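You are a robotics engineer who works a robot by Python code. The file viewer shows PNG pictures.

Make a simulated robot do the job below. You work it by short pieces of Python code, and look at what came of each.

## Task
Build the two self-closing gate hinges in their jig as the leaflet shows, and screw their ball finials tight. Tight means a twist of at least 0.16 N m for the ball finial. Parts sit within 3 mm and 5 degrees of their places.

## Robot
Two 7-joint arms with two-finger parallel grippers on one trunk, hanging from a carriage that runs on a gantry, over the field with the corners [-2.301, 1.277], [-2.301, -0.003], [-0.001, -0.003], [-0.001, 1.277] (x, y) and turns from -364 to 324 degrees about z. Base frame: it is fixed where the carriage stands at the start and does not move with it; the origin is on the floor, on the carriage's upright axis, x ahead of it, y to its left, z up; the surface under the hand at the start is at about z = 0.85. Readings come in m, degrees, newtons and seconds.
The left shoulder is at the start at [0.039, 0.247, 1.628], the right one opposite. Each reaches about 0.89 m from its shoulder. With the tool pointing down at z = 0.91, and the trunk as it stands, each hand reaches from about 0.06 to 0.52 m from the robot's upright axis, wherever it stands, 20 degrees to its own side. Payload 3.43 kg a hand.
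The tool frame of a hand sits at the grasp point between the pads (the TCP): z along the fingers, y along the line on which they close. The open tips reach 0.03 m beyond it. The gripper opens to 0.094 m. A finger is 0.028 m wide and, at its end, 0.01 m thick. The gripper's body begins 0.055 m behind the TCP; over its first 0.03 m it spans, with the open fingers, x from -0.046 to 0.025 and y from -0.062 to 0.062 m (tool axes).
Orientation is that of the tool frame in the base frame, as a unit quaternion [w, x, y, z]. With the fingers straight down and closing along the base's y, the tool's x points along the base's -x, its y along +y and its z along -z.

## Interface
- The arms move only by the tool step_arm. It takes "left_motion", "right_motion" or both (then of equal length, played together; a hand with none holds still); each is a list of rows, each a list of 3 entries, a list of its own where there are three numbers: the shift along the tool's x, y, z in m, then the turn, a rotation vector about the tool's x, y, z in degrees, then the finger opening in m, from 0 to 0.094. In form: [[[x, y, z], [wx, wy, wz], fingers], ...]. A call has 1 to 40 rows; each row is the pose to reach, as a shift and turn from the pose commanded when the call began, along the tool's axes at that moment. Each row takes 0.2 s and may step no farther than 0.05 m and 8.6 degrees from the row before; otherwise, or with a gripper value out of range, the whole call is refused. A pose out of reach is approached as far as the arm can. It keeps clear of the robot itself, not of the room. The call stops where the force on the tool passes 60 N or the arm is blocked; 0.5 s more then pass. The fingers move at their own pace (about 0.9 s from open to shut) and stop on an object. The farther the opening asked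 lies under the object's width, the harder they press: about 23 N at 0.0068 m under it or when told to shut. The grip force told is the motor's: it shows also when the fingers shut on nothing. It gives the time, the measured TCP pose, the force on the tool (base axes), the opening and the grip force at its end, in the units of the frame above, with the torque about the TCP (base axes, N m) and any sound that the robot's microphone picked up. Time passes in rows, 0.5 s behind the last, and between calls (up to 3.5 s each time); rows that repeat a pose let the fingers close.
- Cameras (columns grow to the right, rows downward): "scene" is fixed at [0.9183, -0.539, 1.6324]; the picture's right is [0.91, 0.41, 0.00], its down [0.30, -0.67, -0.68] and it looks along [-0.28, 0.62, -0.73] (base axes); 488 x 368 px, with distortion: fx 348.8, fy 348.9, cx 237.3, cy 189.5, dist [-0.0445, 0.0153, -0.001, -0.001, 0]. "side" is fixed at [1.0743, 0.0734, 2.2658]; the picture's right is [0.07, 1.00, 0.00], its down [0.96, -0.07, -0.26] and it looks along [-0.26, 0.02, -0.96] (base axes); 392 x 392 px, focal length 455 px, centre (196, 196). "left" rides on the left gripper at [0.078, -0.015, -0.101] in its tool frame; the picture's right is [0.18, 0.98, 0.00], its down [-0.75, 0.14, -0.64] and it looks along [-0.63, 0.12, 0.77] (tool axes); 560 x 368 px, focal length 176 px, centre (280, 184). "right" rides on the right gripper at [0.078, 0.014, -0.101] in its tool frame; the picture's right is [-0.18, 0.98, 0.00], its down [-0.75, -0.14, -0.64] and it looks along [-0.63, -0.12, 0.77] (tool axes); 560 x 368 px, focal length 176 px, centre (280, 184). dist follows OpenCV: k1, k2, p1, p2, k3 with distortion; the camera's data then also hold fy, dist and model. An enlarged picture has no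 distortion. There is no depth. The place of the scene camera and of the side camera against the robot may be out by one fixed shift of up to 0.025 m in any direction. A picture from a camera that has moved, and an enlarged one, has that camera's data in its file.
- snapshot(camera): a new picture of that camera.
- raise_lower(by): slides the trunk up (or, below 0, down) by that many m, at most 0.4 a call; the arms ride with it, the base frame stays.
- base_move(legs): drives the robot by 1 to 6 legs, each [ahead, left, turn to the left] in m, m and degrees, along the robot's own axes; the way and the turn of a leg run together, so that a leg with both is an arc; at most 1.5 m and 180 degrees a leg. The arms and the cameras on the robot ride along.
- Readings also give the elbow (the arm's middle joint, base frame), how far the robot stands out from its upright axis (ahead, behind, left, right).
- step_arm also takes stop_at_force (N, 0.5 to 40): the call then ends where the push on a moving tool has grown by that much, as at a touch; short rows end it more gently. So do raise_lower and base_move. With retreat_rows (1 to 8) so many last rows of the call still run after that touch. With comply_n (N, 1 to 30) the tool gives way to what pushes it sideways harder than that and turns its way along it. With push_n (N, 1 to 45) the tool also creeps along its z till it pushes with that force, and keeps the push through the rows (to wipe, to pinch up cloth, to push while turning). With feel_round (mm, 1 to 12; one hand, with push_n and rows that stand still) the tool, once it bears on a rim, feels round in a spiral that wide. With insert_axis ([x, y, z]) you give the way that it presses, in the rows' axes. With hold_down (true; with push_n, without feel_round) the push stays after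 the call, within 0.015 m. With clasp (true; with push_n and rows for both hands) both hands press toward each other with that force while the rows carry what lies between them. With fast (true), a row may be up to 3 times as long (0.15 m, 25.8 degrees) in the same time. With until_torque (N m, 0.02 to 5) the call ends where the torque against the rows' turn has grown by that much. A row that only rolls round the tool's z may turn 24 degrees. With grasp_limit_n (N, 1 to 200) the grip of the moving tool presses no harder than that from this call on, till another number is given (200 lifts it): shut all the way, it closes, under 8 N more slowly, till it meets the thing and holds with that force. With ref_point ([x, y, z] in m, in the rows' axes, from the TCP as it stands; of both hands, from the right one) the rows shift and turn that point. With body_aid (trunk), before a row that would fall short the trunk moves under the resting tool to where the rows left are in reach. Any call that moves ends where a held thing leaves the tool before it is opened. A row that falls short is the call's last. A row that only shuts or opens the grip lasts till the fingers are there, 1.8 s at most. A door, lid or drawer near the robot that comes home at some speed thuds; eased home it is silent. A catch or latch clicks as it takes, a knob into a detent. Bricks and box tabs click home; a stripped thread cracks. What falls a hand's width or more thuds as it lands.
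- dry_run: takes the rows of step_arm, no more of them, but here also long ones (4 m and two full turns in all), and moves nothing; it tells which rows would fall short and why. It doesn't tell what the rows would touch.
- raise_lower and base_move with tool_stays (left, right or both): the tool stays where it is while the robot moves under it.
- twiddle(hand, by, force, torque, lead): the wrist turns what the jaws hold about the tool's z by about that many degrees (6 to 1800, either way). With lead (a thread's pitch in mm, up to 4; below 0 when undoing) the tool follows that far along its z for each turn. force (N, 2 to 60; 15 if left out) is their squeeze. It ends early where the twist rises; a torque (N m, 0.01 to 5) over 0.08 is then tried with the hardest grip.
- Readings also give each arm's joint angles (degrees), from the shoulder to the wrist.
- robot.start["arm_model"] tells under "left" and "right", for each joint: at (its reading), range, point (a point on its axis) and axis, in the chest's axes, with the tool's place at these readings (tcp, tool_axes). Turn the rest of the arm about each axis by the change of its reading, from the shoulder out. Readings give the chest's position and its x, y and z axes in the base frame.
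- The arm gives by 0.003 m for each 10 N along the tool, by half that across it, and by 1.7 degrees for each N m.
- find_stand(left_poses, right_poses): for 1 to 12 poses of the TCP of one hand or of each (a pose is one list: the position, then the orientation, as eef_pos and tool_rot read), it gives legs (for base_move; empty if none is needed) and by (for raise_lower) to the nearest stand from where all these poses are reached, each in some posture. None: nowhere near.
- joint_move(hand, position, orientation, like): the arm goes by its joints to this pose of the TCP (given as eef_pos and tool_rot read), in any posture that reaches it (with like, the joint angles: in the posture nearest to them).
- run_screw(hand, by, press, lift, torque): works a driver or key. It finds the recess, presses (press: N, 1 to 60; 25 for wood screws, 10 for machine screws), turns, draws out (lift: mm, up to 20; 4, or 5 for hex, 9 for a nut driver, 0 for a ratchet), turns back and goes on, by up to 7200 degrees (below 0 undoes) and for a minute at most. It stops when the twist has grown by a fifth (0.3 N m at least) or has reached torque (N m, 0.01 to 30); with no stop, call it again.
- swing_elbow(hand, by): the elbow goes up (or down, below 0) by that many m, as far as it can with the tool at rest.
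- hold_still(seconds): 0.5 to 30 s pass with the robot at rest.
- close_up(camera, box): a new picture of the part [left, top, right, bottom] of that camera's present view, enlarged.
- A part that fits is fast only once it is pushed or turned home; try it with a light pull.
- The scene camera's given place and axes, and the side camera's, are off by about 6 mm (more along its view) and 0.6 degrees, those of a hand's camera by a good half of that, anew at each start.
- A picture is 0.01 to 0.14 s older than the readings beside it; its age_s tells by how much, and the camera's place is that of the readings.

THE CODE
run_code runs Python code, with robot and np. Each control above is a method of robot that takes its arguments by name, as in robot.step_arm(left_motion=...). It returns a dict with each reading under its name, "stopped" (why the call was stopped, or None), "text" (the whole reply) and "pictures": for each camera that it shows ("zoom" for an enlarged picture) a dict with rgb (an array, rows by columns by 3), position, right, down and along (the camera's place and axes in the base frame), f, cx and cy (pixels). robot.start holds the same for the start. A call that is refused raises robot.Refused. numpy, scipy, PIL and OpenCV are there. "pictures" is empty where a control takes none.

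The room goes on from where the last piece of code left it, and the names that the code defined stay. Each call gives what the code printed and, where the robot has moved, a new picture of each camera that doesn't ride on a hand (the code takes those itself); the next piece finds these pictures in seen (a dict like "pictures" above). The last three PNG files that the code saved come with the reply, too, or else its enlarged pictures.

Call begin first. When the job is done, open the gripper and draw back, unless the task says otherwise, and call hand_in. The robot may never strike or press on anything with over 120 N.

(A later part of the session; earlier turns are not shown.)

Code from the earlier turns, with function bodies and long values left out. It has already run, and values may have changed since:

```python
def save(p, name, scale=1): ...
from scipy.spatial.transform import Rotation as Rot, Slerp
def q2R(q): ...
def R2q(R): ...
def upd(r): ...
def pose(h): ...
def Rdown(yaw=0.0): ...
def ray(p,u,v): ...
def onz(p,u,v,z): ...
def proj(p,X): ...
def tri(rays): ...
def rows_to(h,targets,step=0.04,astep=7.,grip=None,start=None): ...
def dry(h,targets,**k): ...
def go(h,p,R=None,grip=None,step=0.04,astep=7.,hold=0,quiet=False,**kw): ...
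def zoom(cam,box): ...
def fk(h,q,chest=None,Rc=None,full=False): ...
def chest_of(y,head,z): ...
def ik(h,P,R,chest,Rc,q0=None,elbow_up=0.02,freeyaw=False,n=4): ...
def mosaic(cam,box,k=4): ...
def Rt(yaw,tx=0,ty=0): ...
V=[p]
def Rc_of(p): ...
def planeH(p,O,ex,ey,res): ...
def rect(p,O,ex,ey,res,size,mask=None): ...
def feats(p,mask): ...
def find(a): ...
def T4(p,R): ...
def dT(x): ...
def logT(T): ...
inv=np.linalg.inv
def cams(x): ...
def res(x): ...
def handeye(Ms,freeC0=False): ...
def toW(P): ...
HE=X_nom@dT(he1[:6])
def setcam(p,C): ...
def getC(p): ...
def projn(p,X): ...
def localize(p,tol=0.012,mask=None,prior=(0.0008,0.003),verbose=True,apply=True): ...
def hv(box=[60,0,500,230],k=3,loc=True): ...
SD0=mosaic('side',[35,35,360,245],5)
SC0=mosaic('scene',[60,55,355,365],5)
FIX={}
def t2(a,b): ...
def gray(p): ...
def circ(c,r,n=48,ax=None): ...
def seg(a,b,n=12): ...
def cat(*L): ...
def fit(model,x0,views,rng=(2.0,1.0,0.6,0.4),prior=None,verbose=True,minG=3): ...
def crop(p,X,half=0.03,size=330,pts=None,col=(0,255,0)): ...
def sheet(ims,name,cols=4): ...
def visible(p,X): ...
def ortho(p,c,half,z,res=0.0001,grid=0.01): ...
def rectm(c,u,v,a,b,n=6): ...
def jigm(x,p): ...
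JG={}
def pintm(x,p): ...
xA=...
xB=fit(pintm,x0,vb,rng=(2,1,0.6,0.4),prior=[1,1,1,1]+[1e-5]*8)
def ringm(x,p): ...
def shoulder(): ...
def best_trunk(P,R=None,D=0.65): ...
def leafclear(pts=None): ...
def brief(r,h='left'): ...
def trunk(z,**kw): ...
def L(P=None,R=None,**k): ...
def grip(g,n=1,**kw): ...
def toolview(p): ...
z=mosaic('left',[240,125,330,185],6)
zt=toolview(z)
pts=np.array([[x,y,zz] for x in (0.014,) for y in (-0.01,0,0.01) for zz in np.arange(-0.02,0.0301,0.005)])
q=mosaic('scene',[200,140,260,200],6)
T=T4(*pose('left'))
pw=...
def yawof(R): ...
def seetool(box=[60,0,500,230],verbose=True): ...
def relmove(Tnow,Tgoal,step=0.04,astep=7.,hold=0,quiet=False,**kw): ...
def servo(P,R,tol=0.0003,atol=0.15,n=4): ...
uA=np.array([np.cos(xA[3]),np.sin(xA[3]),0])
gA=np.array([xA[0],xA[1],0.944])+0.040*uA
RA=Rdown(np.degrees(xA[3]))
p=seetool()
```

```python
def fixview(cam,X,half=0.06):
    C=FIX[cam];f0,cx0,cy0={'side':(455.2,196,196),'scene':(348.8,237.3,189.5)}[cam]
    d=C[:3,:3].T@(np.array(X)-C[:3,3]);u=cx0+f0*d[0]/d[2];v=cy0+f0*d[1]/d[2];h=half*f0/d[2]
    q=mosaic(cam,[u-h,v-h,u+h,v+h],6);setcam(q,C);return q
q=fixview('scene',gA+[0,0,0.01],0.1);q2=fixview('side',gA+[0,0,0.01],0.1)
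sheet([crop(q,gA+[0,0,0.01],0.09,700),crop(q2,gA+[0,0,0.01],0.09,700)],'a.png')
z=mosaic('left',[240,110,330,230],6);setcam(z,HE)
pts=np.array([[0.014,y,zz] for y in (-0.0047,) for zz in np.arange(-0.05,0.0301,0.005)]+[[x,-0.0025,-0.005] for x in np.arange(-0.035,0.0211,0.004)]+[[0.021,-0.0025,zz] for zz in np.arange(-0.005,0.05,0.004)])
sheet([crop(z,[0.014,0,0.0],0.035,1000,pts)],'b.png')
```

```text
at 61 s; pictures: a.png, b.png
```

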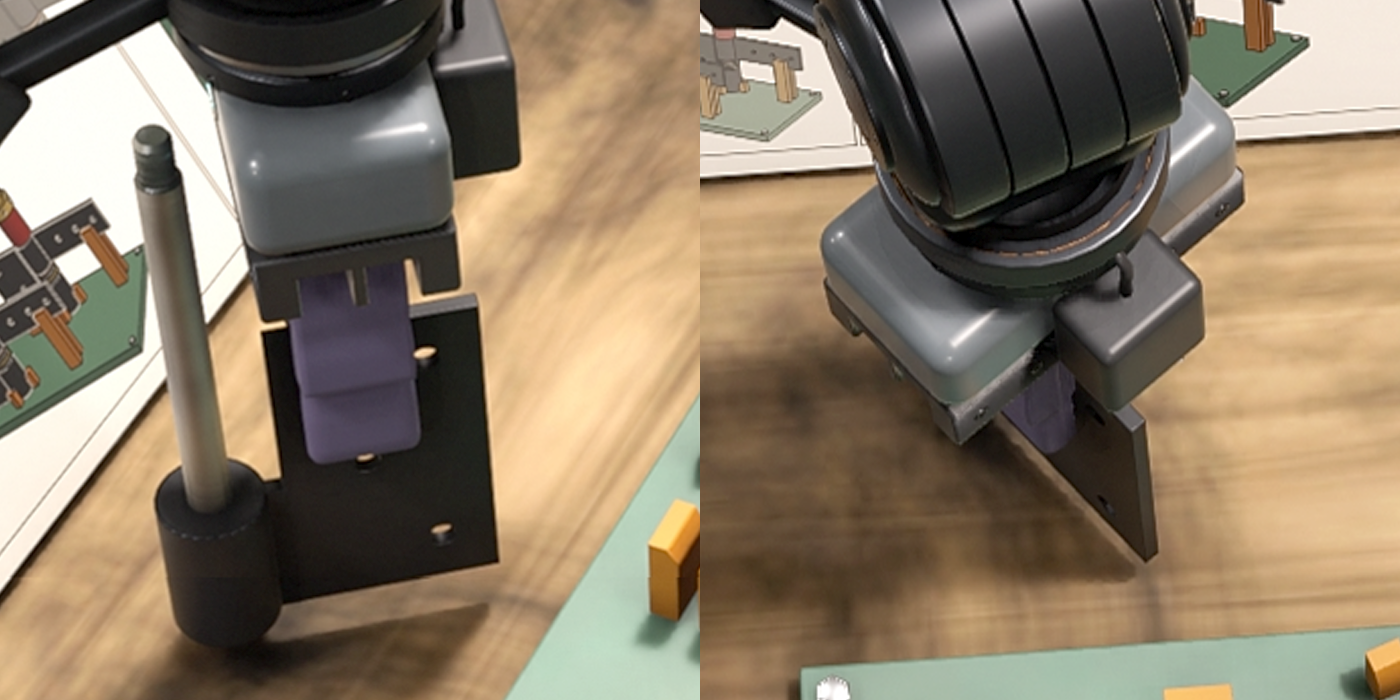

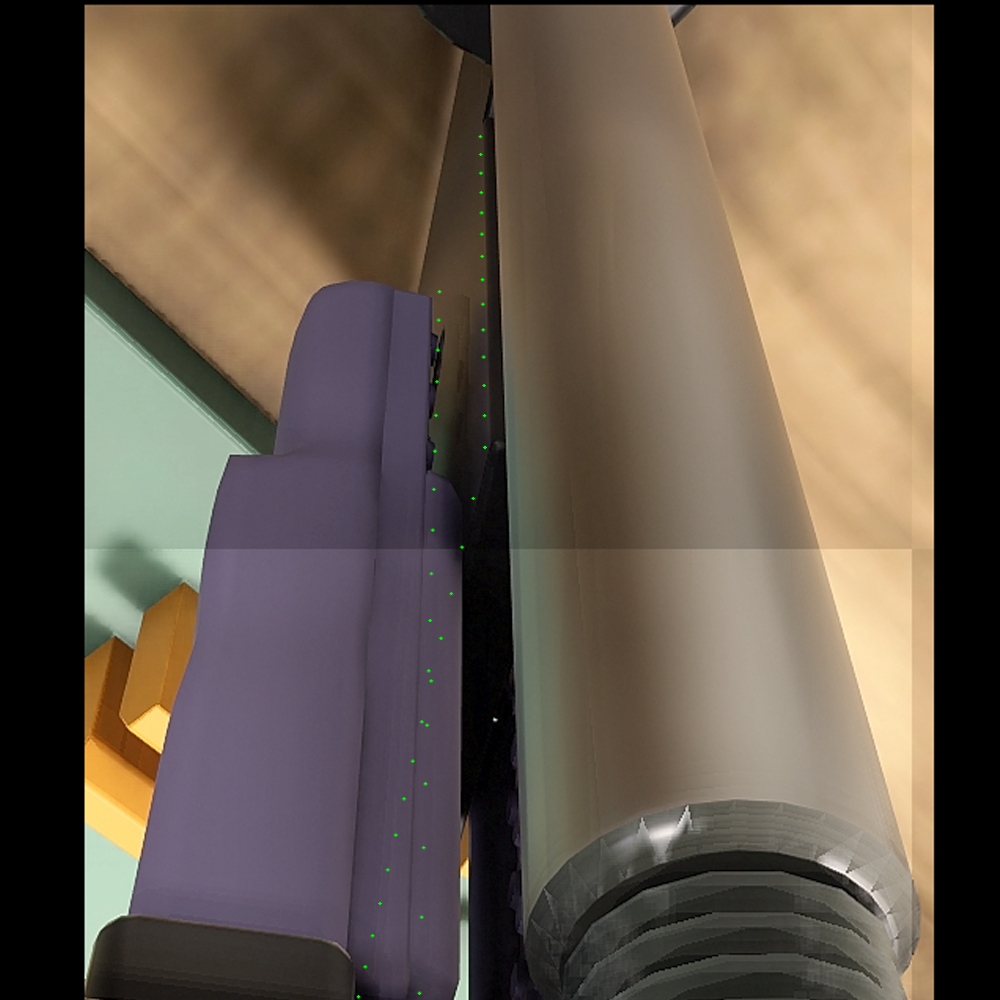

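```python
def cyl(p,c,ax,r,h0,h1,n=10):
    c=np.array(c);ax=np.array(ax);d=p['position']-c;d=d-ax*(d@ax);D=np.linalg.norm(d);d/=D;s=np.cross(ax,d)
    a=r/D;b=np.sqrt(max(1-a*a,0))
    return cat(*[seg(c+r*(a*d+sg*b*s)+ax*h0,c+r*(a*d+sg*b*s)+ax*h1,n) for sg in (-1,1)])
def arc(p,c,ax,r,n=16,near=True,span=70):
    c=np.array(c);ax=np.array(ax);d=p['position']-c;d=d-ax*(d@ax);d/=np.linalg.norm(d);s=np.cross(ax,d)
    if not near: d=-d
    a=np.radians(np.linspace(-span,span,n))
    return c+r*(np.outer(np.cos(a),d)+np.outer(np.sin(a),s)),-np.outer(np.sin(a),d)+np.outer(np.cos(a),s)
def Rx_(x): return Rot.from_rotvec([-x[4],x[3],0]).as_matrix()@Rot.from_euler('z',x[5]).as_matrix()
def pint6(x,p):
    R=Rx_(x);c=np.array(x[:3]);u,v,w=R.T
    Ls=[cyl(p,c,w,0.006,0.05,0.158,16),cyl(p,c,w,0.015,0.0,0.044,8),arc(p,c+w*0.0005,w,0.015)]
    if p['cam']!='left':
        Ls+=[circ(c+w*0.173,0.004,16,R)]
    else:
        Ls+=[circ(c+w*0.045,0.0148,24,R)]
    sg=np.sign((p['position']-c)@v)*0.0025
    Ls+=[seg(c+u*0.02+v*sg,c+u*0.075+v*sg,10)]
    if p['cam']!='left': Ls+=[seg(c+u*0.075+v*sg*np.sign((p['position']-c-u*0.075)@u)*-1,c+u*0.075+w*0.1+v*sg*np.sign((p['position']-c-u*0.075)@u)*-1,10)]
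    return cat(*Ls)
HN=np.array([JG['N'][0],JG['N'][1]]);HF=np.array([JG['F'][0],JG['F'][1]])
def platem(x,p):
    return rectm([x[0],x[1],x[2]],[1,0,0],[0,1,0],x[3],x[4],20)
fit(platem,[0.669,0.1065,0.86,0.08,0.145],V[:10],rng=(2,1,0.5))
r=L([gA[0],gA[1],1.02],RA,step=0.01)
r=L([HN[0],HN[1]-0.04,1.02],Rt(-90),step=0.01,astep=4)
r=L([HN[0],HN[1]-0.04,0.993],Rt(-90),step=0.005,hold=2)
def measure_pint(guess=None):
    p=seetool();T=p['T']
    c=T@[0.04,0,0.095,1] if guess is None else T@np.r_[guess,1]
    x0=[*c[:3],0,0,np.radians(yawof(T[:3,:3]))]
    q=fixview('scene',c[:3]+[0,0,0.08],0.11)
    x=fit(pint6,x0,[p,q],rng=(2,1.2,0.7,0.5))
    print('base',(x[:3]*1000).round(2),'tilt',np.degrees(x[3:5]).round(2),'yaw',np.degrees(x[5]).round(2),'in tool',((inv(T)@np.r_[x[:3],1])[:3]*1000).round(2))
    sheet([crop(p,x[:3]+[0,0,0.06],0.07,700,pint6(x,p)[0]),crop(q,x[:3]+[0,-0.02,0.07],0.1,700,pint6(x,q)[0])],'a.png')
    return x,p
x,p=measure_pint()
```

```text
fit [669.15 106.82 860.28  79.5  144.93] med 0.135 n 630
p [ 538.9   38.3 1018.9] tilt [-0.21 -0.44] yaw 38.2 F [0.2, 0.9, -6.5] T [0.11, -0.08, 0.01] gap 0.0095 22.5 ch 1.628 clr 0.158 J [-2, -14, 64, 95, 25, -82, 17] 
   > left joints allow a turn about the tool's z of: [360.0, -270.0]
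p [ 624.6   87.3 1020.1] tilt [-0.08  0.08] yaw -89.7 F [1.0, -0.2, -5.2] T [-0.11, -0.03, -0.01] gap 0.0095 22.7 ch 1.628 clr 0.183 J [-5, 5, 73, 80, -40, -80, -55] 
   > left joints allow a turn about the tool's z of: [230.0, -360.0]
p [623.2  86.4 992.8] tilt [ 0.32 -0.  ] yaw -90.2 F [0.9, 0.6, -5.1] T [-0.09, 0.0, -0.01] gap 0.0095 23.2 ch 1.628 clr 0.183 J [-8, 6, 68, 74, -36, -74, -55] 
   > left_mean force: [0.01, 0.17, -5.99]
   > left joints allow a turn about the tool's z of: [220.0, -360.0]
loc: n 265 / 280 med 0.14 d mm [-0.31 -0.68 -0.82] deg [ 0.06 -0.08  0.05]
  tool(pic) [623.1   85.83 991.92] tilt [0.41 0.06] yaw -90.11
fit [  623.92   126.74   897.57    -6.01     1.31 -1570.65] med 0.076 n 160
base [623.92 126.74 897.57] tilt [-0.34  0.08] yaw -89.99 in tool [40.81  0.07 94.4 ]
at 72 s; pictures: scene, side, a.png
```

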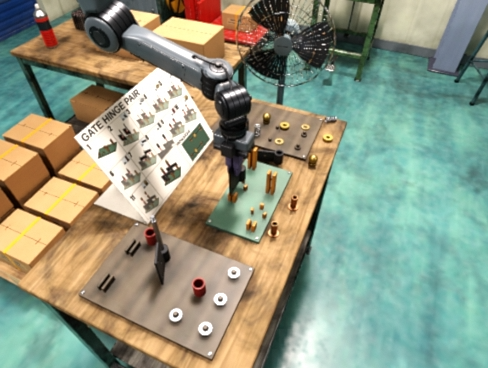

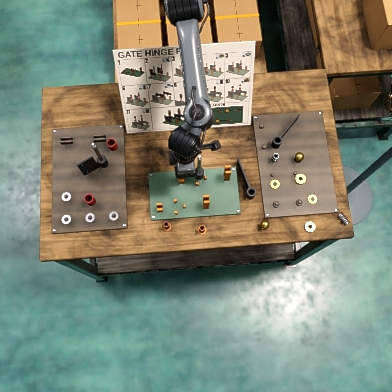

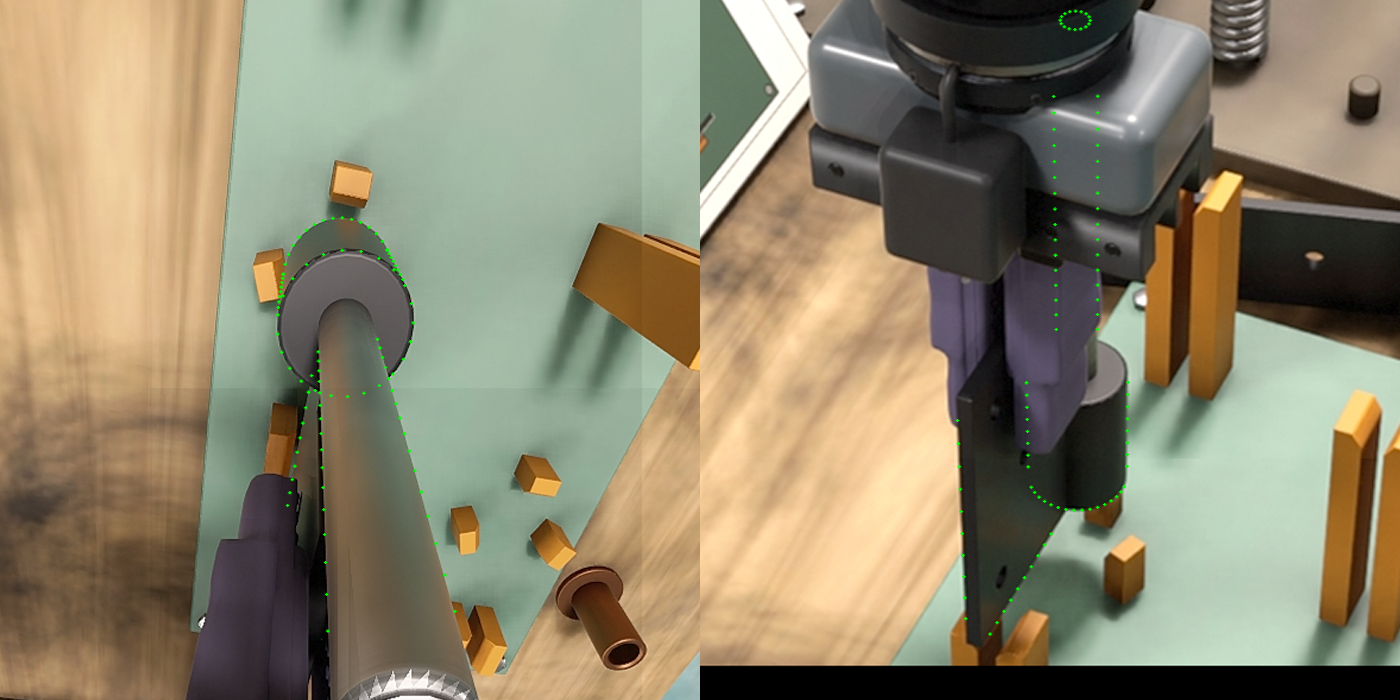

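```python
def shift(d,step=0.002,**kw):
    T=T4(*pose('left'));Tg=T.copy();Tg[:3,3]+=d
    return relmove(T,Tg,step=step,**kw)
r=shift([0.0002,0.0002,-0.032],step=0.002,stop_at_force=6)
x,p=measure_pint()
```

```text
p [625.   86.2 960.3] tilt [ 0.49 -0.  ] yaw -90.2 F [-0.8, 0.0, -5.7] T [-0.15, 0.01, 0.02] gap 0.0095 22.8 ch 1.628 clr 0.185 J [-9, 9, 64, 67, -32, -68, -56] 
   > left joints allow a turn about the tool's z of: [220.0, -360.0]
loc: n 197 / 212 med 0.155 d mm [-0.97 -0.47  0.78] deg [0.04 0.1  0.02]
  tool(pic) [623.88  85.81 961.  ] tilt [0.38 0.04] yaw -90.14
fit [  624.37   126.43   865.38    -1.36     1.69 -1570.9 ] med 0.059 n 146
base [624.37 126.43 865.38] tilt [-0.08  0.1 ] yaw -90.01 in tool [40.55 -0.25 95.64]
at 76 s; pictures: scene, side, a.png
```

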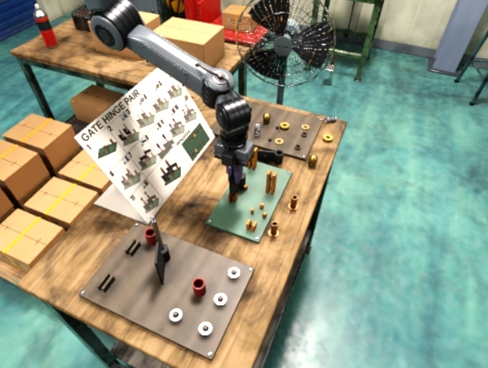

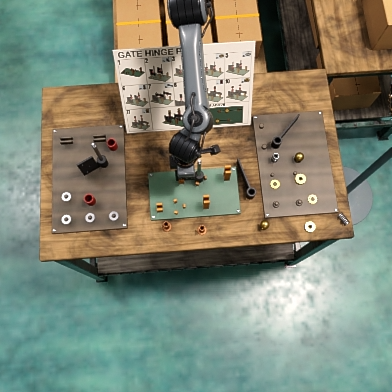

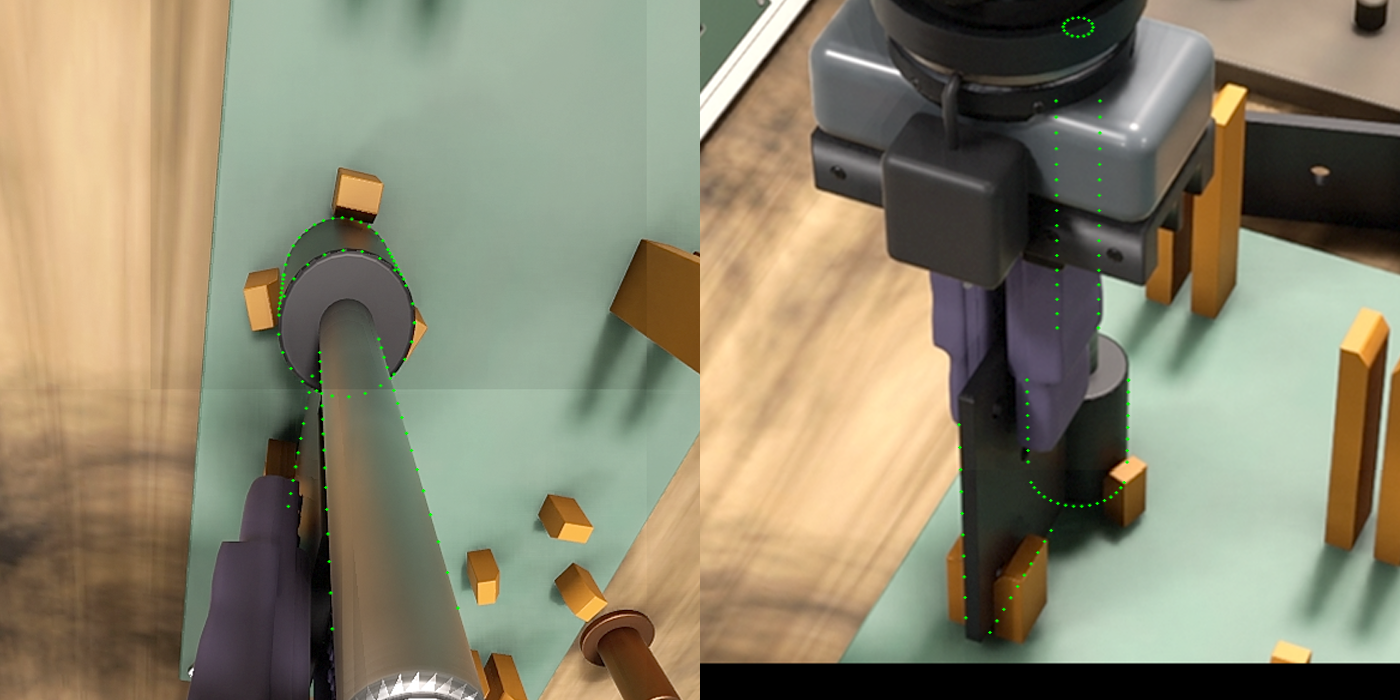

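```python
r=shift([-0.0002,0.0002,-0.009],step=0.0007,stop_at_force=6)
x,p=measure_pint()
grip(0.03,2)
P,R=pose('left');r=L([P[0],P[1],1.09],R,step=0.015)
uB=np.array([np.cos(xB[3]),np.sin(xB[3]),0]);gB=np.array([xB[0],xB[1],xB[2]+0.106])+0.038*uB;RB=Rdown(np.degrees(xB[3]))
r=L([gB[0],gB[1],1.09],RB,grip=0.035)
print(best_trunk(gB))
r=L([gB[0],gB[1],1.0],RB,step=0.015,hold=1)
p=seetool();save(p,'b.png')
```

```text
p [623.7  85.7 957.3] tilt [0.41 0.08] yaw -90.0 F [-0.1, 0.4, -5.4] T [-0.07, -0.02, 0.03] gap 0.0095 23.3 ch 1.628 clr 0.185 J [-9, 10, 64, 66, -32, -67, -56] | STOP stopped in row 12 (left hand): the force on the tool changed by as much as was asked; the commanded pose now lies on the row's line, as far along as the tool got
   > left joints allow a turn about the tool's z of: [220.0, -360.0]
   > stopped in row 12 (left hand): the force on the tool changed by as much as was asked; the commanded pose now lies on the row's line, as far along as the tool got
loc: n 170 / 186 med 0.155 d mm [ 0.43  0.42 -1.03] deg [-0.02  0.03 -0.11]
  tool(pic) [623.94  86.06 956.28] tilt [0.38 0.06] yaw -90.11
fit [  624.4    126.58   860.14    -0.58     1.35 -1569.81] med 0.082 n 140
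base [624.4  126.58 860.14] tilt [-0.03  0.08] yaw -89.94 in tool [40.41 -0.25 96.19]
p [624.4  87.1 956.7] tilt [0.41 0.08] yaw -90.0 F [-0.6, 0.3, 0.2] T [0.04, 0.01, 0.01] gap 0.0304 0.1 ch 1.628 clr 0.186 J [-9, 10, 64, 65, -32, -67, -56] 
   > left_mean force: [-0.58, -0.12, -0.62]
   > left joints allow a turn about the tool's z of: [220.0, -360.0]
p [ 622.9   86.7 1089.6] tilt [0.41 0.08] yaw -90.0 F [-1.2, -0.3, -0.7] T [0.0, 0.05, 0.01] gap 0.0304 0.1 ch 1.628 clr 0.185 J [3, 1, 84, 92, -50, -94, -57] 
   > left joints allow a turn about the tool's z of: [140.0, -330.0]
p [ 566.1 -214.7 1094.2] tilt [0.12 0.2 ] yaw -62.7 F [1.2, -0.2, 0.0] T [0.0, 0.0, 0.0] gap 0.0352 0.1 ch 1.628 clr 0.189 J [5, 2, 33, 88, -22, -94, -6] 
   > left joints allow a turn about the tool's z of: [220.0, -260.0]
(1.627, np.float64(0.42095462925481336))
p [ 564.2 -215.3  995.9] tilt [-0.51  0.04] yaw -62.3 F [0.6, 0.2, -0.6] T [-0.04, 0.01, 0.0] gap 0.0352 0.0 ch 1.628 clr 0.189 J [6, 7, 27, 69, -18, -77, -4] 
   > left joints allow a turn about the tool's z of: [300.0, -330.0]
loc: n 130 / 143 med 0.178 d mm [-1.78 -1.42  0.45] deg [-0.07  0.12  0.09]
  tool(pic) [ 562.31 -216.77  996.32] tilt [-0.63 -0.03] yaw -62.18
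at 86 s; pictures: scene, side, a.png, b.png
```

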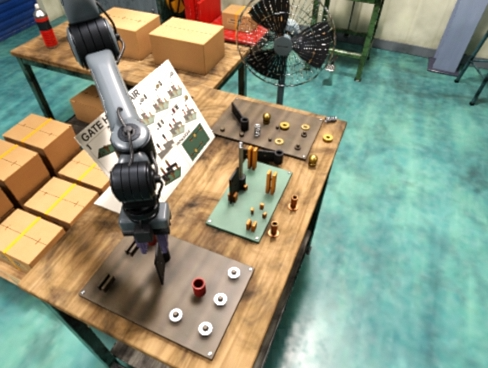

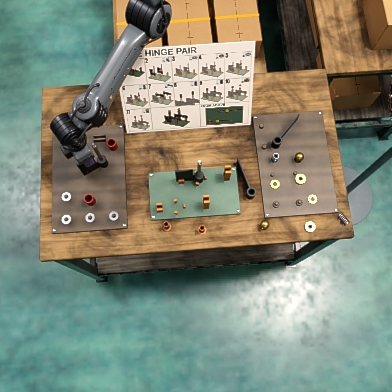

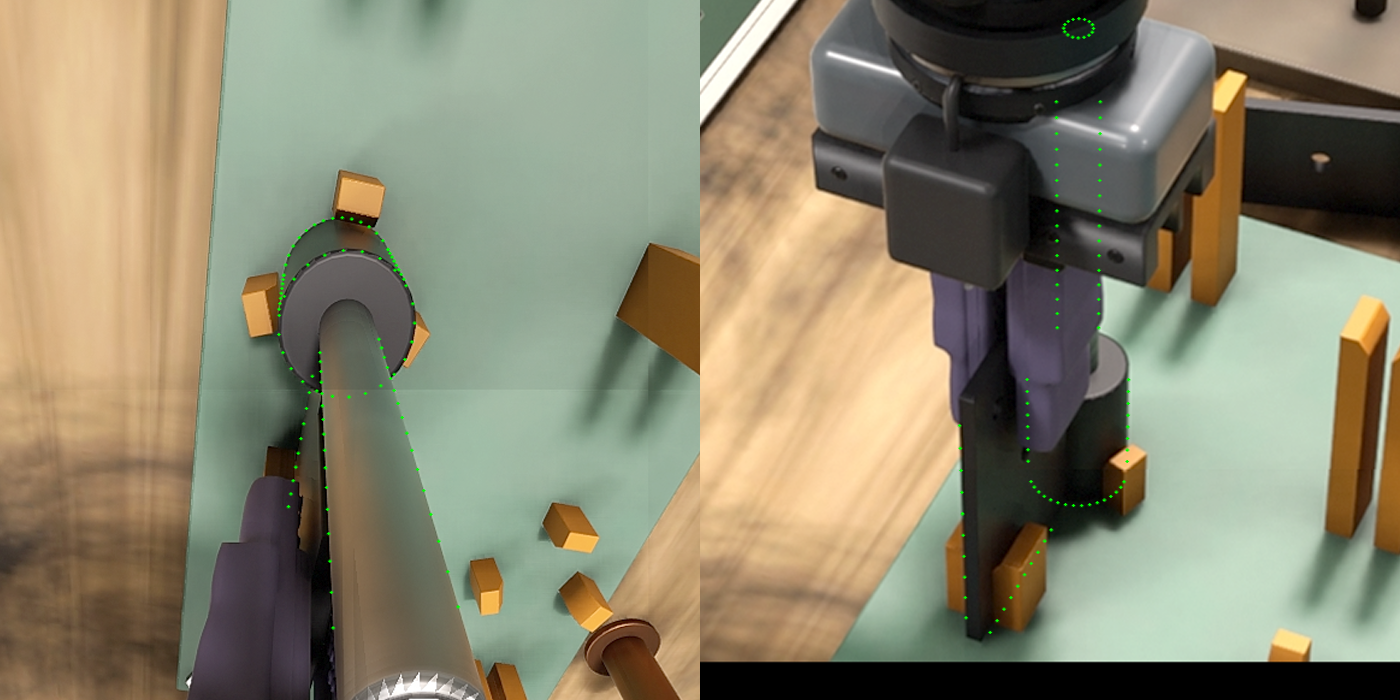

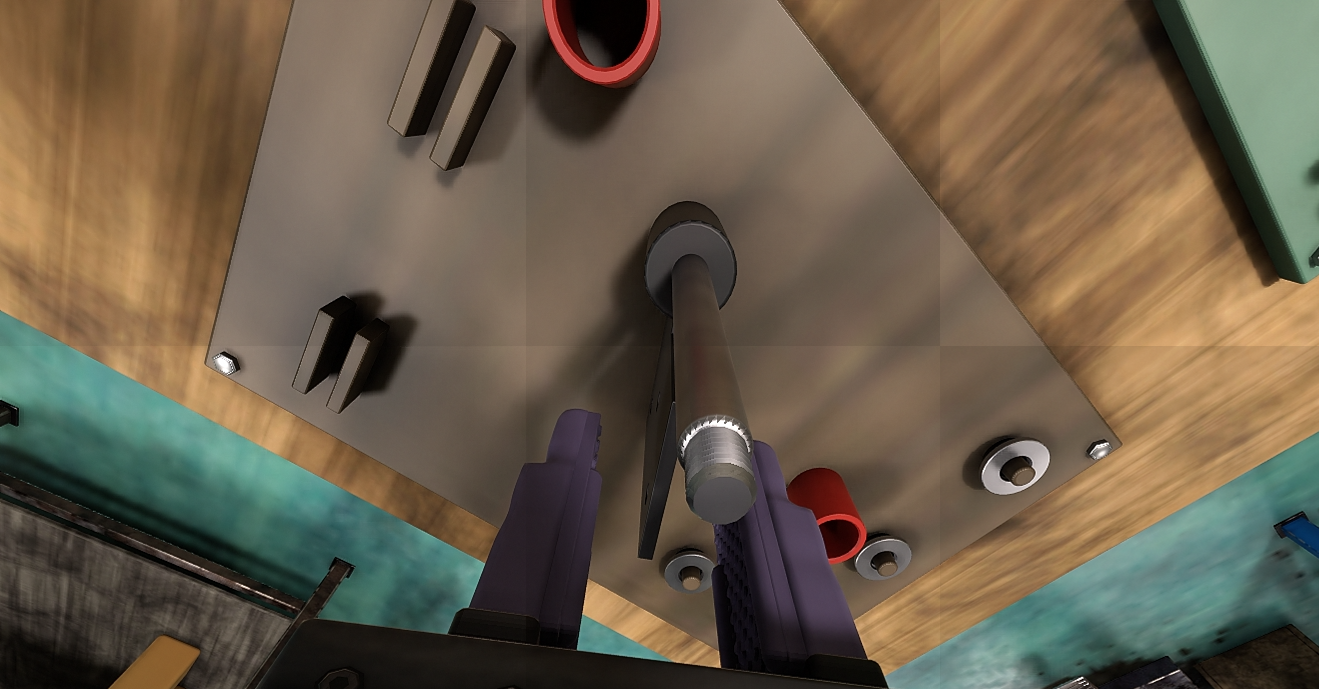

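```python
x=fit(pint6,[xB[0],xB[1],xB[2],0,0,xB[3]],[p,V[10],SD0,SC0],rng=(2,1.2,0.7,0.5))
uB=np.array([np.cos(x[5]),np.sin(x[5]),0]);gB=np.array([x[0],x[1],x[2]+0.106])+0.038*uB;RB=Rdown(np.degrees(x[5]))
r=relmove(p['T'],T4(gB,RB),step=0.004,stop_at_force=4)
p=seetool()
if np.linalg.norm((p['T'][:3,3]-gB)[:2])>0.0008: p=servo(gB,RB,tol=0.0006,atol=0.4,n=2)
grip(0.0,2)
r=shift([0,0,0.015],step=0.003,hold=3)
p=seetool();save(p,'b.png')
```

```text
fit [  546.21  -182.66   861.54     3.61    -0.19 -1082.55] med 0.142 n 362
p [ 565.2 -218.7  967.9] tilt [ 0.08 -0.31] yaw -62.4 F [0.6, -0.7, -0.3] T [-0.02, 0.01, 0.03] gap 0.0352 0.1 ch 1.628 clr 0.191 J [7, 9, 24, 61, -16, -71, -5] 
   > left joints allow a turn about the tool's z of: [310.0, -330.0]
loc: n 119 / 124 med 0.136 d mm [-0.5  -0.81  0.16] deg [0.11 0.09 0.2 ]
  tool(pic) [ 564.75 -219.16  967.86] tilt [-0.02 -0.21] yaw -62.16
  servo err [-0.85  3.16 -0.34] [-0.11  0.14 -0.1 ] loc
  servo err [ 0.33 -0.51  0.31] [ 0.42  0.2  -0.15] loc
  servo err [ 1.23 -0.03  0.22] [-0.13  0.18  0.32] loc
p [ 563.8 -214.7  967.9] tilt [-0.08  0.31] yaw -61.8 F [0.5, -1.1, 0.0] T [0.04, 0.02, -0.01] gap 0.0049 22.4 ch 1.628 clr 0.190 J [7, 9, 24, 62, -15, -72, -4] 
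   > left_mean force: [0.61, -0.38, 0.19]
   > left joints allow a turn about the tool's z of: [310.0, -330.0]
p [ 566.  -215.8  981.9] tilt [-0.04  0.16] yaw -61.7 F [0.2, 0.5, -5.7] T [-0.12, -0.04, 0.03] gap 0.0049 23.2 ch 1.628 clr 0.189 J [6, 8, 25, 66, -16, -74, -4] 
   > left_mean force: [-0.03, -0.3, -5.7]
   > left joints allow a turn about the tool's z of: [300.0, -330.0]
loc: n 143 / 148 med 0.153 d mm [-2.62 -0.43  0.68] deg [-0.05  0.12 -0.02]
  tool(pic) [ 563.15 -216.34  982.53] tilt [-0.16  0.11] yaw -61.72
at 94 s; pictures: scene, side, b.png
```

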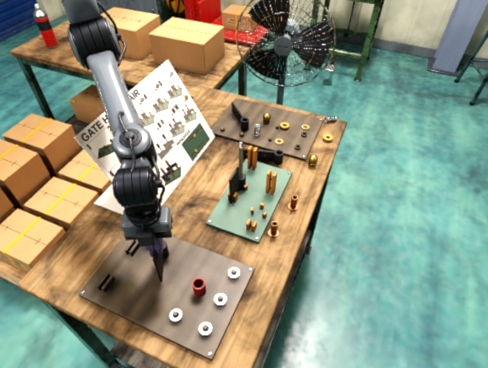

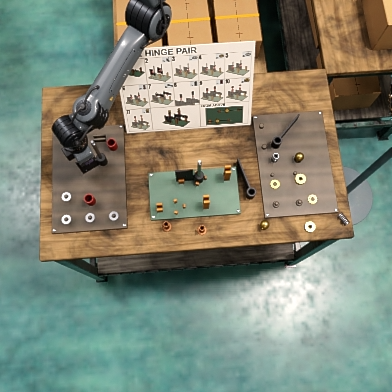

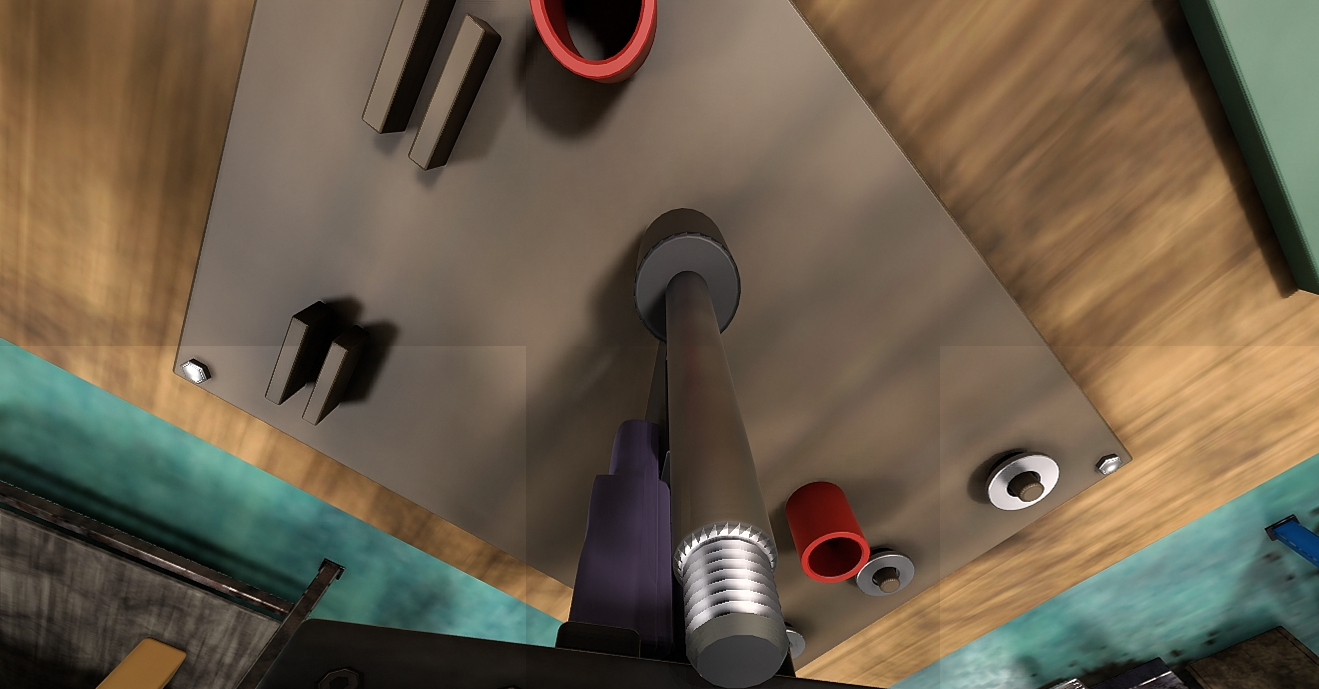

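```python
P,R=pose('left');r=L([P[0],P[1],1.04],R,step=0.01)
r=L([HF[0],HF[1]-0.038,1.05],Rt(-90),step=0.012,astep=4)
print(best_trunk([HF[0],HF[1]-0.038,0.965]))
trunk(1.585)
r=L([HF[0],HF[1]-0.038,1.003],Rt(-90),step=0.003,hold=2)
x,p=measure_pint([0.038,0,0.106])
```

```text
p [ 563.4 -214.3 1040.2] tilt [-0.2   0.12] yaw -61.7 F [-0.9, 0.4, -5.8] T [-0.08, -0.05, 0.03] gap 0.0049 23.1 ch 1.628 clr 0.188 J [5, 5, 30, 78, -19, -85, -4] 
   > left joints allow a turn about the tool's z of: [260.0, -340.0]
p [ 715.4   11.9 1050.8] tilt [-0.   -0.32] yaw -90.2 F [-0.1, -0.1, -5.6] T [-0.08, 0.0, -0.01] gap 0.0049 23.4 ch 1.628 clr 0.241 J [3, 21, 62, 63, -46, -79, -40] 
   > left joints allow a turn about the tool's z of: [210.0, -360.0]
(np.float64(1.6001124466029077), np.float64(0.473682287909495))
p [ 716.2   11.6 1007.6] tilt [ 0.08 -0.24] yaw -90.2 F [-0.6, 0.5, -6.2] T [-0.12, -0.02, -0.01] gap 0.0049 23.1 ch 1.586 clr 0.205 J [3, 21, 62, 62, -46, -79, -40] 
p [ 713.9   14.5 1001.8] tilt [-0.16 -0.16] yaw -90.2 F [0.2, 0.4, -5.1] T [-0.1, -0.02, -0.01] gap 0.0049 23.3 ch 1.586 clr 0.205 J [2, 21, 61, 62, -46, -78, -40] 
   > left_mean force: [-0.24, 0.16, -5.99]
   > left joints allow a turn about the tool's z of: [210.0, -360.0]
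loc: n 146 / 156 med 0.126 d mm [0.31 0.04 1.08] deg [ 0.1   0.02 -0.06]
  tool(pic) [ 714.09   14.7  1002.74] tilt [-0.18 -0.06] yaw -90.22
fit [  714.13    52.65   897.02     3.51     7.17 -1570.89] med 0.07 n 156
base [714.13  52.65 897.02] tilt [0.2  0.41] yaw -90.01 in tool [ 38.07   0.23 105.68]
at 103 s; pictures: scene, side, a.png
```

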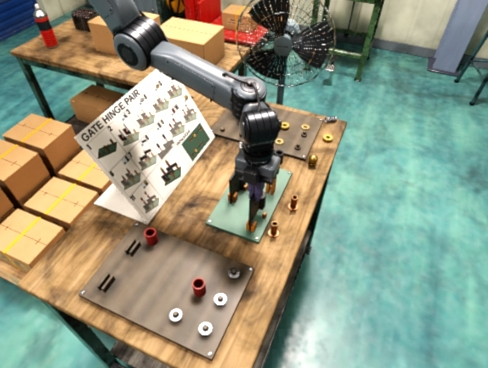

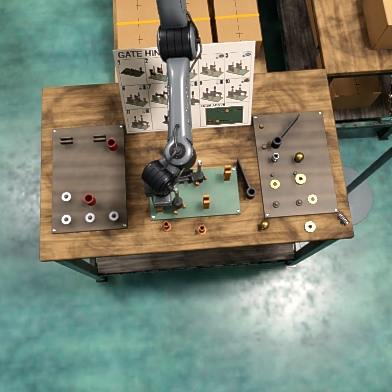

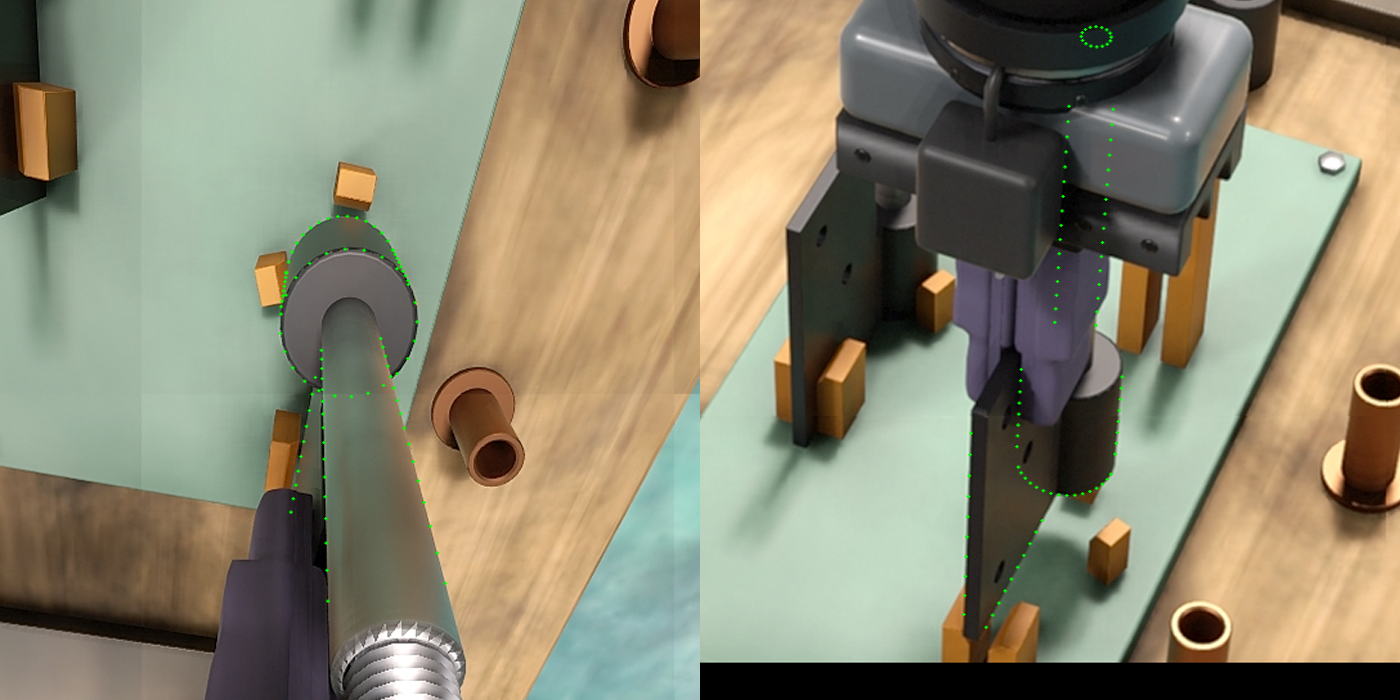

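```python
r=shift([0,-0.0008,-0.006],step=0.002,stop_at_force=6)
r=shift([0,0,-0.026],step=0.002,stop_at_force=6)
x,p=measure_pint([0.038,0,0.106])
if x[2]<0.868:
    r=shift([0,0,-0.009],step=0.0007,stop_at_force=6)
    x,p=measure_pint([0.038,0,0.106])
```

```text
p [715.3  13.6 996.4] tilt [-0.16 -0.16] yaw -90.2 F [0.5, 0.2, -5.7] T [-0.13, -0.02, 0.0] gap 0.0049 22.8 ch 1.586 clr 0.207 J [2, 22, 60, 60, -44, -77, -40] 
   > left joints allow a turn about the tool's z of: [210.0, -360.0]
p [714.2  14.9 971.4] tilt [-0.16 -0.16] yaw -90.2 F [-0.2, -0.3, -5.2] T [-0.12, -0.02, -0.01] gap 0.0049 23.1 ch 1.586 clr 0.214 J [1, 24, 56, 55, -40, -71, -42] 
   > left joints allow a turn about the tool's z of: [220.0, -360.0]
loc: n 110 / 118 med 0.114 d mm [-0.55 -1.43 -0.18] deg [ 0.11  0.   -0.04]
  tool(pic) [713.59  13.65 971.07] tilt [-0.17 -0.05] yaw -90.20
fit [  713.78    51.45   865.25     1.84     8.1  -1572.56] med 0.082 n 148
base [713.78  51.45 865.25] tilt [0.11 0.46] yaw -90.1 in tool [ 37.9    0.36 105.79]
p [713.9  13.9 967.4] tilt [0.   0.16] yaw -90.2 F [0.7, 0.2, -5.5] T [-0.11, -0.09, -0.03] gap 0.0049 23.1 ch 1.586 clr 0.215 J [1, 24, 55, 54, -40, -71, -42] | STOP stopped in row 11 (left hand): the force on the tool changed by as much as was asked; the commanded pose now lies on the row's line, as far along as the tool got
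   > left joints allow a turn about the tool's z of: [220.0, -360.0]
   > stopped in row 11 (left hand): the force on the tool changed by as much as was asked; the commanded pose now lies on the row's line, as far along as the tool got
loc: n 90 / 94 med 0.106 d mm [-0.18 -0.76 -0.44] deg [-0.05  0.08 -0.03]
  tool(pic) [713.54  13.04 967.01] tilt [-0.07  0.11] yaw -90.20
fit [  713.92    51.14   861.6     -0.89     8.07 -1572.55] med 0.069 n 145
base [713.92  51.14 861.6 ] tilt [-0.05  0.46] yaw -90.1 in tool [ 37.91   0.39 105.48]
at 110 s; pictures: scene, side, a.png
```

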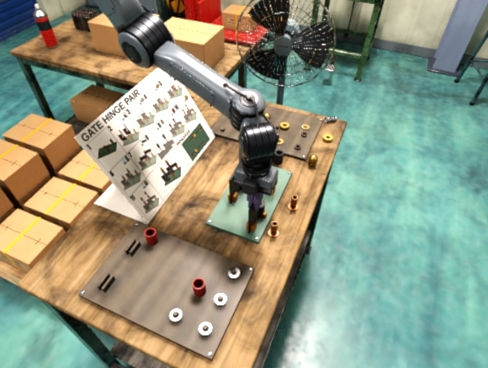

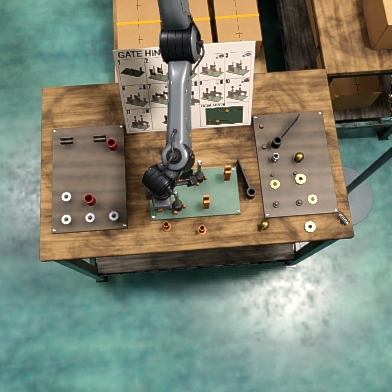

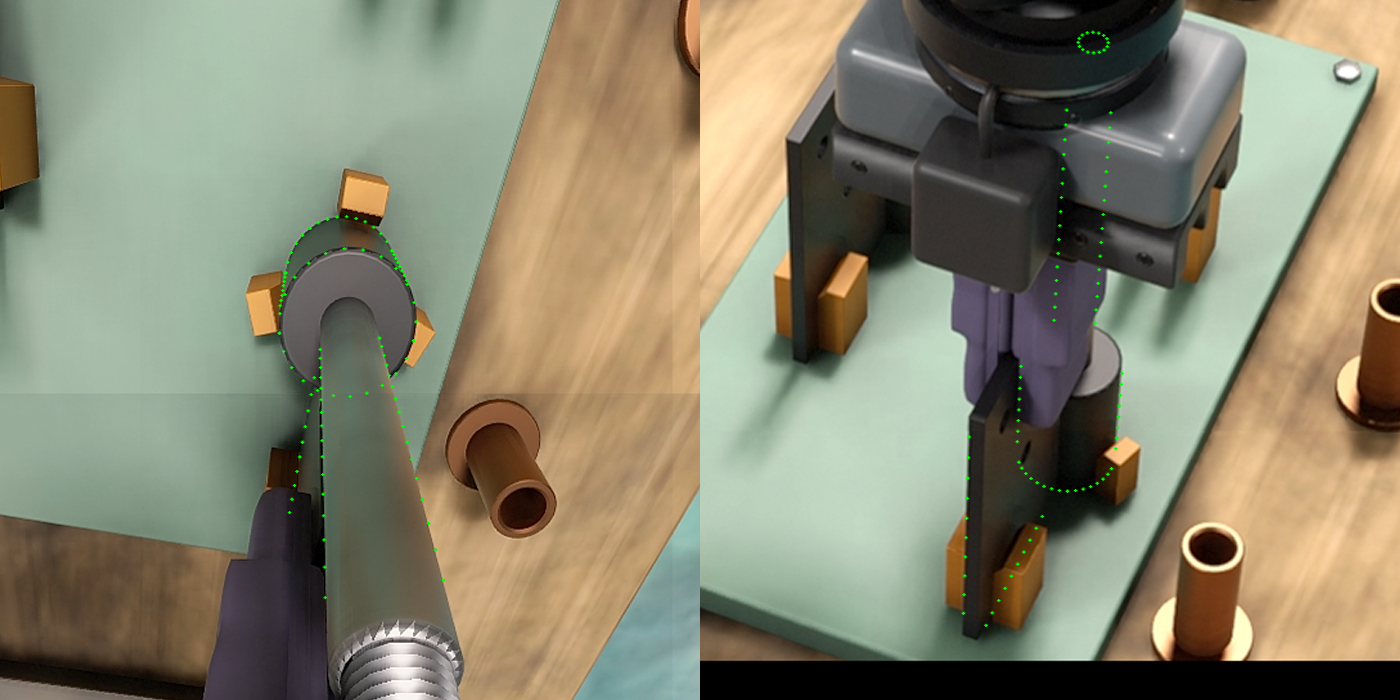

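```python
r=shift([0,0,-0.0013],hold=2)
grip(0.03,2)
P,R=pose('left');r=L([P[0],P[1],1.06],R,step=0.015)
trunk(1.63)
PV=[]
for P,R in [([0.69,0.03,1.10],Rt(-90)),([0.66,0.09,1.10],Rt(-130)),([0.70,0.09,1.10],Rt(0)),([0.67,0.12,1.10],Rt(70))]:
    L(P,R,grip=0.094,hold=1,quiet=True);PV.append(seetool())
def pintop(x,p):
    c=np.array(x[:3]);ez=np.array([0,0,1.])
    return cat(circ(c,0.004,24),cyl(p,c,ez,0.006,-0.06,-0.016,12))
PIN={};ims=[]
for nm,H in (('N',HN),('F',HF)):
    vv=[p for p in PV if visible(p,[*H,1.033])]
    PIN[nm]=fit(pintop,[*H,1.0333],vv,rng=(1.2,0.7,0.4,0.3))
    for p in vv: print('  single',end=' ');fit(pintop,PIN[nm],[p],rng=(0.5,0.3),prior=[1,1,1e-6])
    ims+=[crop(p,PIN[nm]-[0,0,0.01],0.025,330,pintop(PIN[nm],p)[0]) for p in vv]
sheet(ims,'a.png',4)
```

```text
p [714.4  12.5 967.7] tilt [-0.16  0.32] yaw -90.3 F [-0.3, 0.0, -3.2] T [-0.02, 0.02, -0.02] gap 0.0049 22.9 ch 1.586 clr 0.217 J [2, 24, 55, 54, -40, -71, -42] 
   > left_mean force: [0.16, 0.52, -3.05]
   > left joints allow a turn about the tool's z of: [220.0, -360.0]
p [716.3  13.8 965.8] tilt [-0.08 -0.08] yaw -90.3 F [-0.5, 0.0, -0.3] T [-0.03, 0.01, -0.01] gap 0.0297 0.0 ch 1.586 clr 0.217 J [1, 24, 55, 53, -40, -70, -42] 
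   > left_mean force: [-0.9, -0.32, 0.5]
   > left joints allow a turn about the tool's z of: [220.0, -360.0]
p [ 714.    13.1 1060.3] tilt [-0.08 -0.08] yaw -90.3 F [0.1, 0.6, 0.1] T [-0.03, -0.05, 0.03] gap 0.0297 0.0 ch 1.586 clr 0.197 J [8, 18, 71, 72, -55, -91, -39] 
   > left joints allow a turn about the tool's z of: [220.0, -360.0]
p [ 714.    12.5 1101.6] tilt [-0.08 -0.08] yaw -90.3 F [0.9, -0.4, 0.5] T [0.02, -0.02, -0.01] gap 0.0297 0.0 ch 1.624 clr 0.230 J [8, 17, 71, 72, -54, -92, -40] 
loc: n 438 / 466 med 0.141 d mm [ 0.8   0.38 -1.96] deg [0.04 0.09 0.01]
  tool(pic) [ 690.46   30.35 1099.97] tilt [-0.01  0.28] yaw -89.67
loc: n 529 / 575 med 0.134 d mm [ 1.47  0.87 -0.26] deg [-0.06  0.04  0.13]
  tool(pic) [ 662.55   90.98 1097.24] tilt [ 0.01 -0.17] yaw -130.07
loc: n 207 / 224 med 0.167 d mm [ 0.03 -0.13 -0.56] deg [-0.05  0.1  -0.01]
  tool(pic) [ 699.96   89.87 1101.  ] tilt [ 0.02 -0.05] yaw 0.10
loc: n 352 / 385 med 0.138 d mm [-0.09 -0.66  0.78] deg [-0.07  0.02  0.08]
  tool(pic) [ 669.68  119.53 1098.97] tilt [-0.02 -0.07] yaw 70.13
fit [ 624.45  126.91 1034.39] med 0.064 n 144
  single fit [ 624.43  126.88 1034.39] med 0.058 n 51
  single fit [ 624.45  126.94 1034.39] med 0.054 n 51
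  single fit [ 624.43  126.91 1034.39] med 0.064 n 51
fit [ 714.06   50.95 1034.53] med 0.078 n 187
  single fit [ 714.01   50.87 1034.53] med 0.086 n 49
  single fit [ 714.01   51.07 1034.53] med 0.047 n 50
  single fit [ 714.15   51.02 1034.53] med 0.098 n 49
  single fit [ 714.24   50.92 1034.53] med 0.047 n 51
at 124 s; pictures: scene, side, a.png
```

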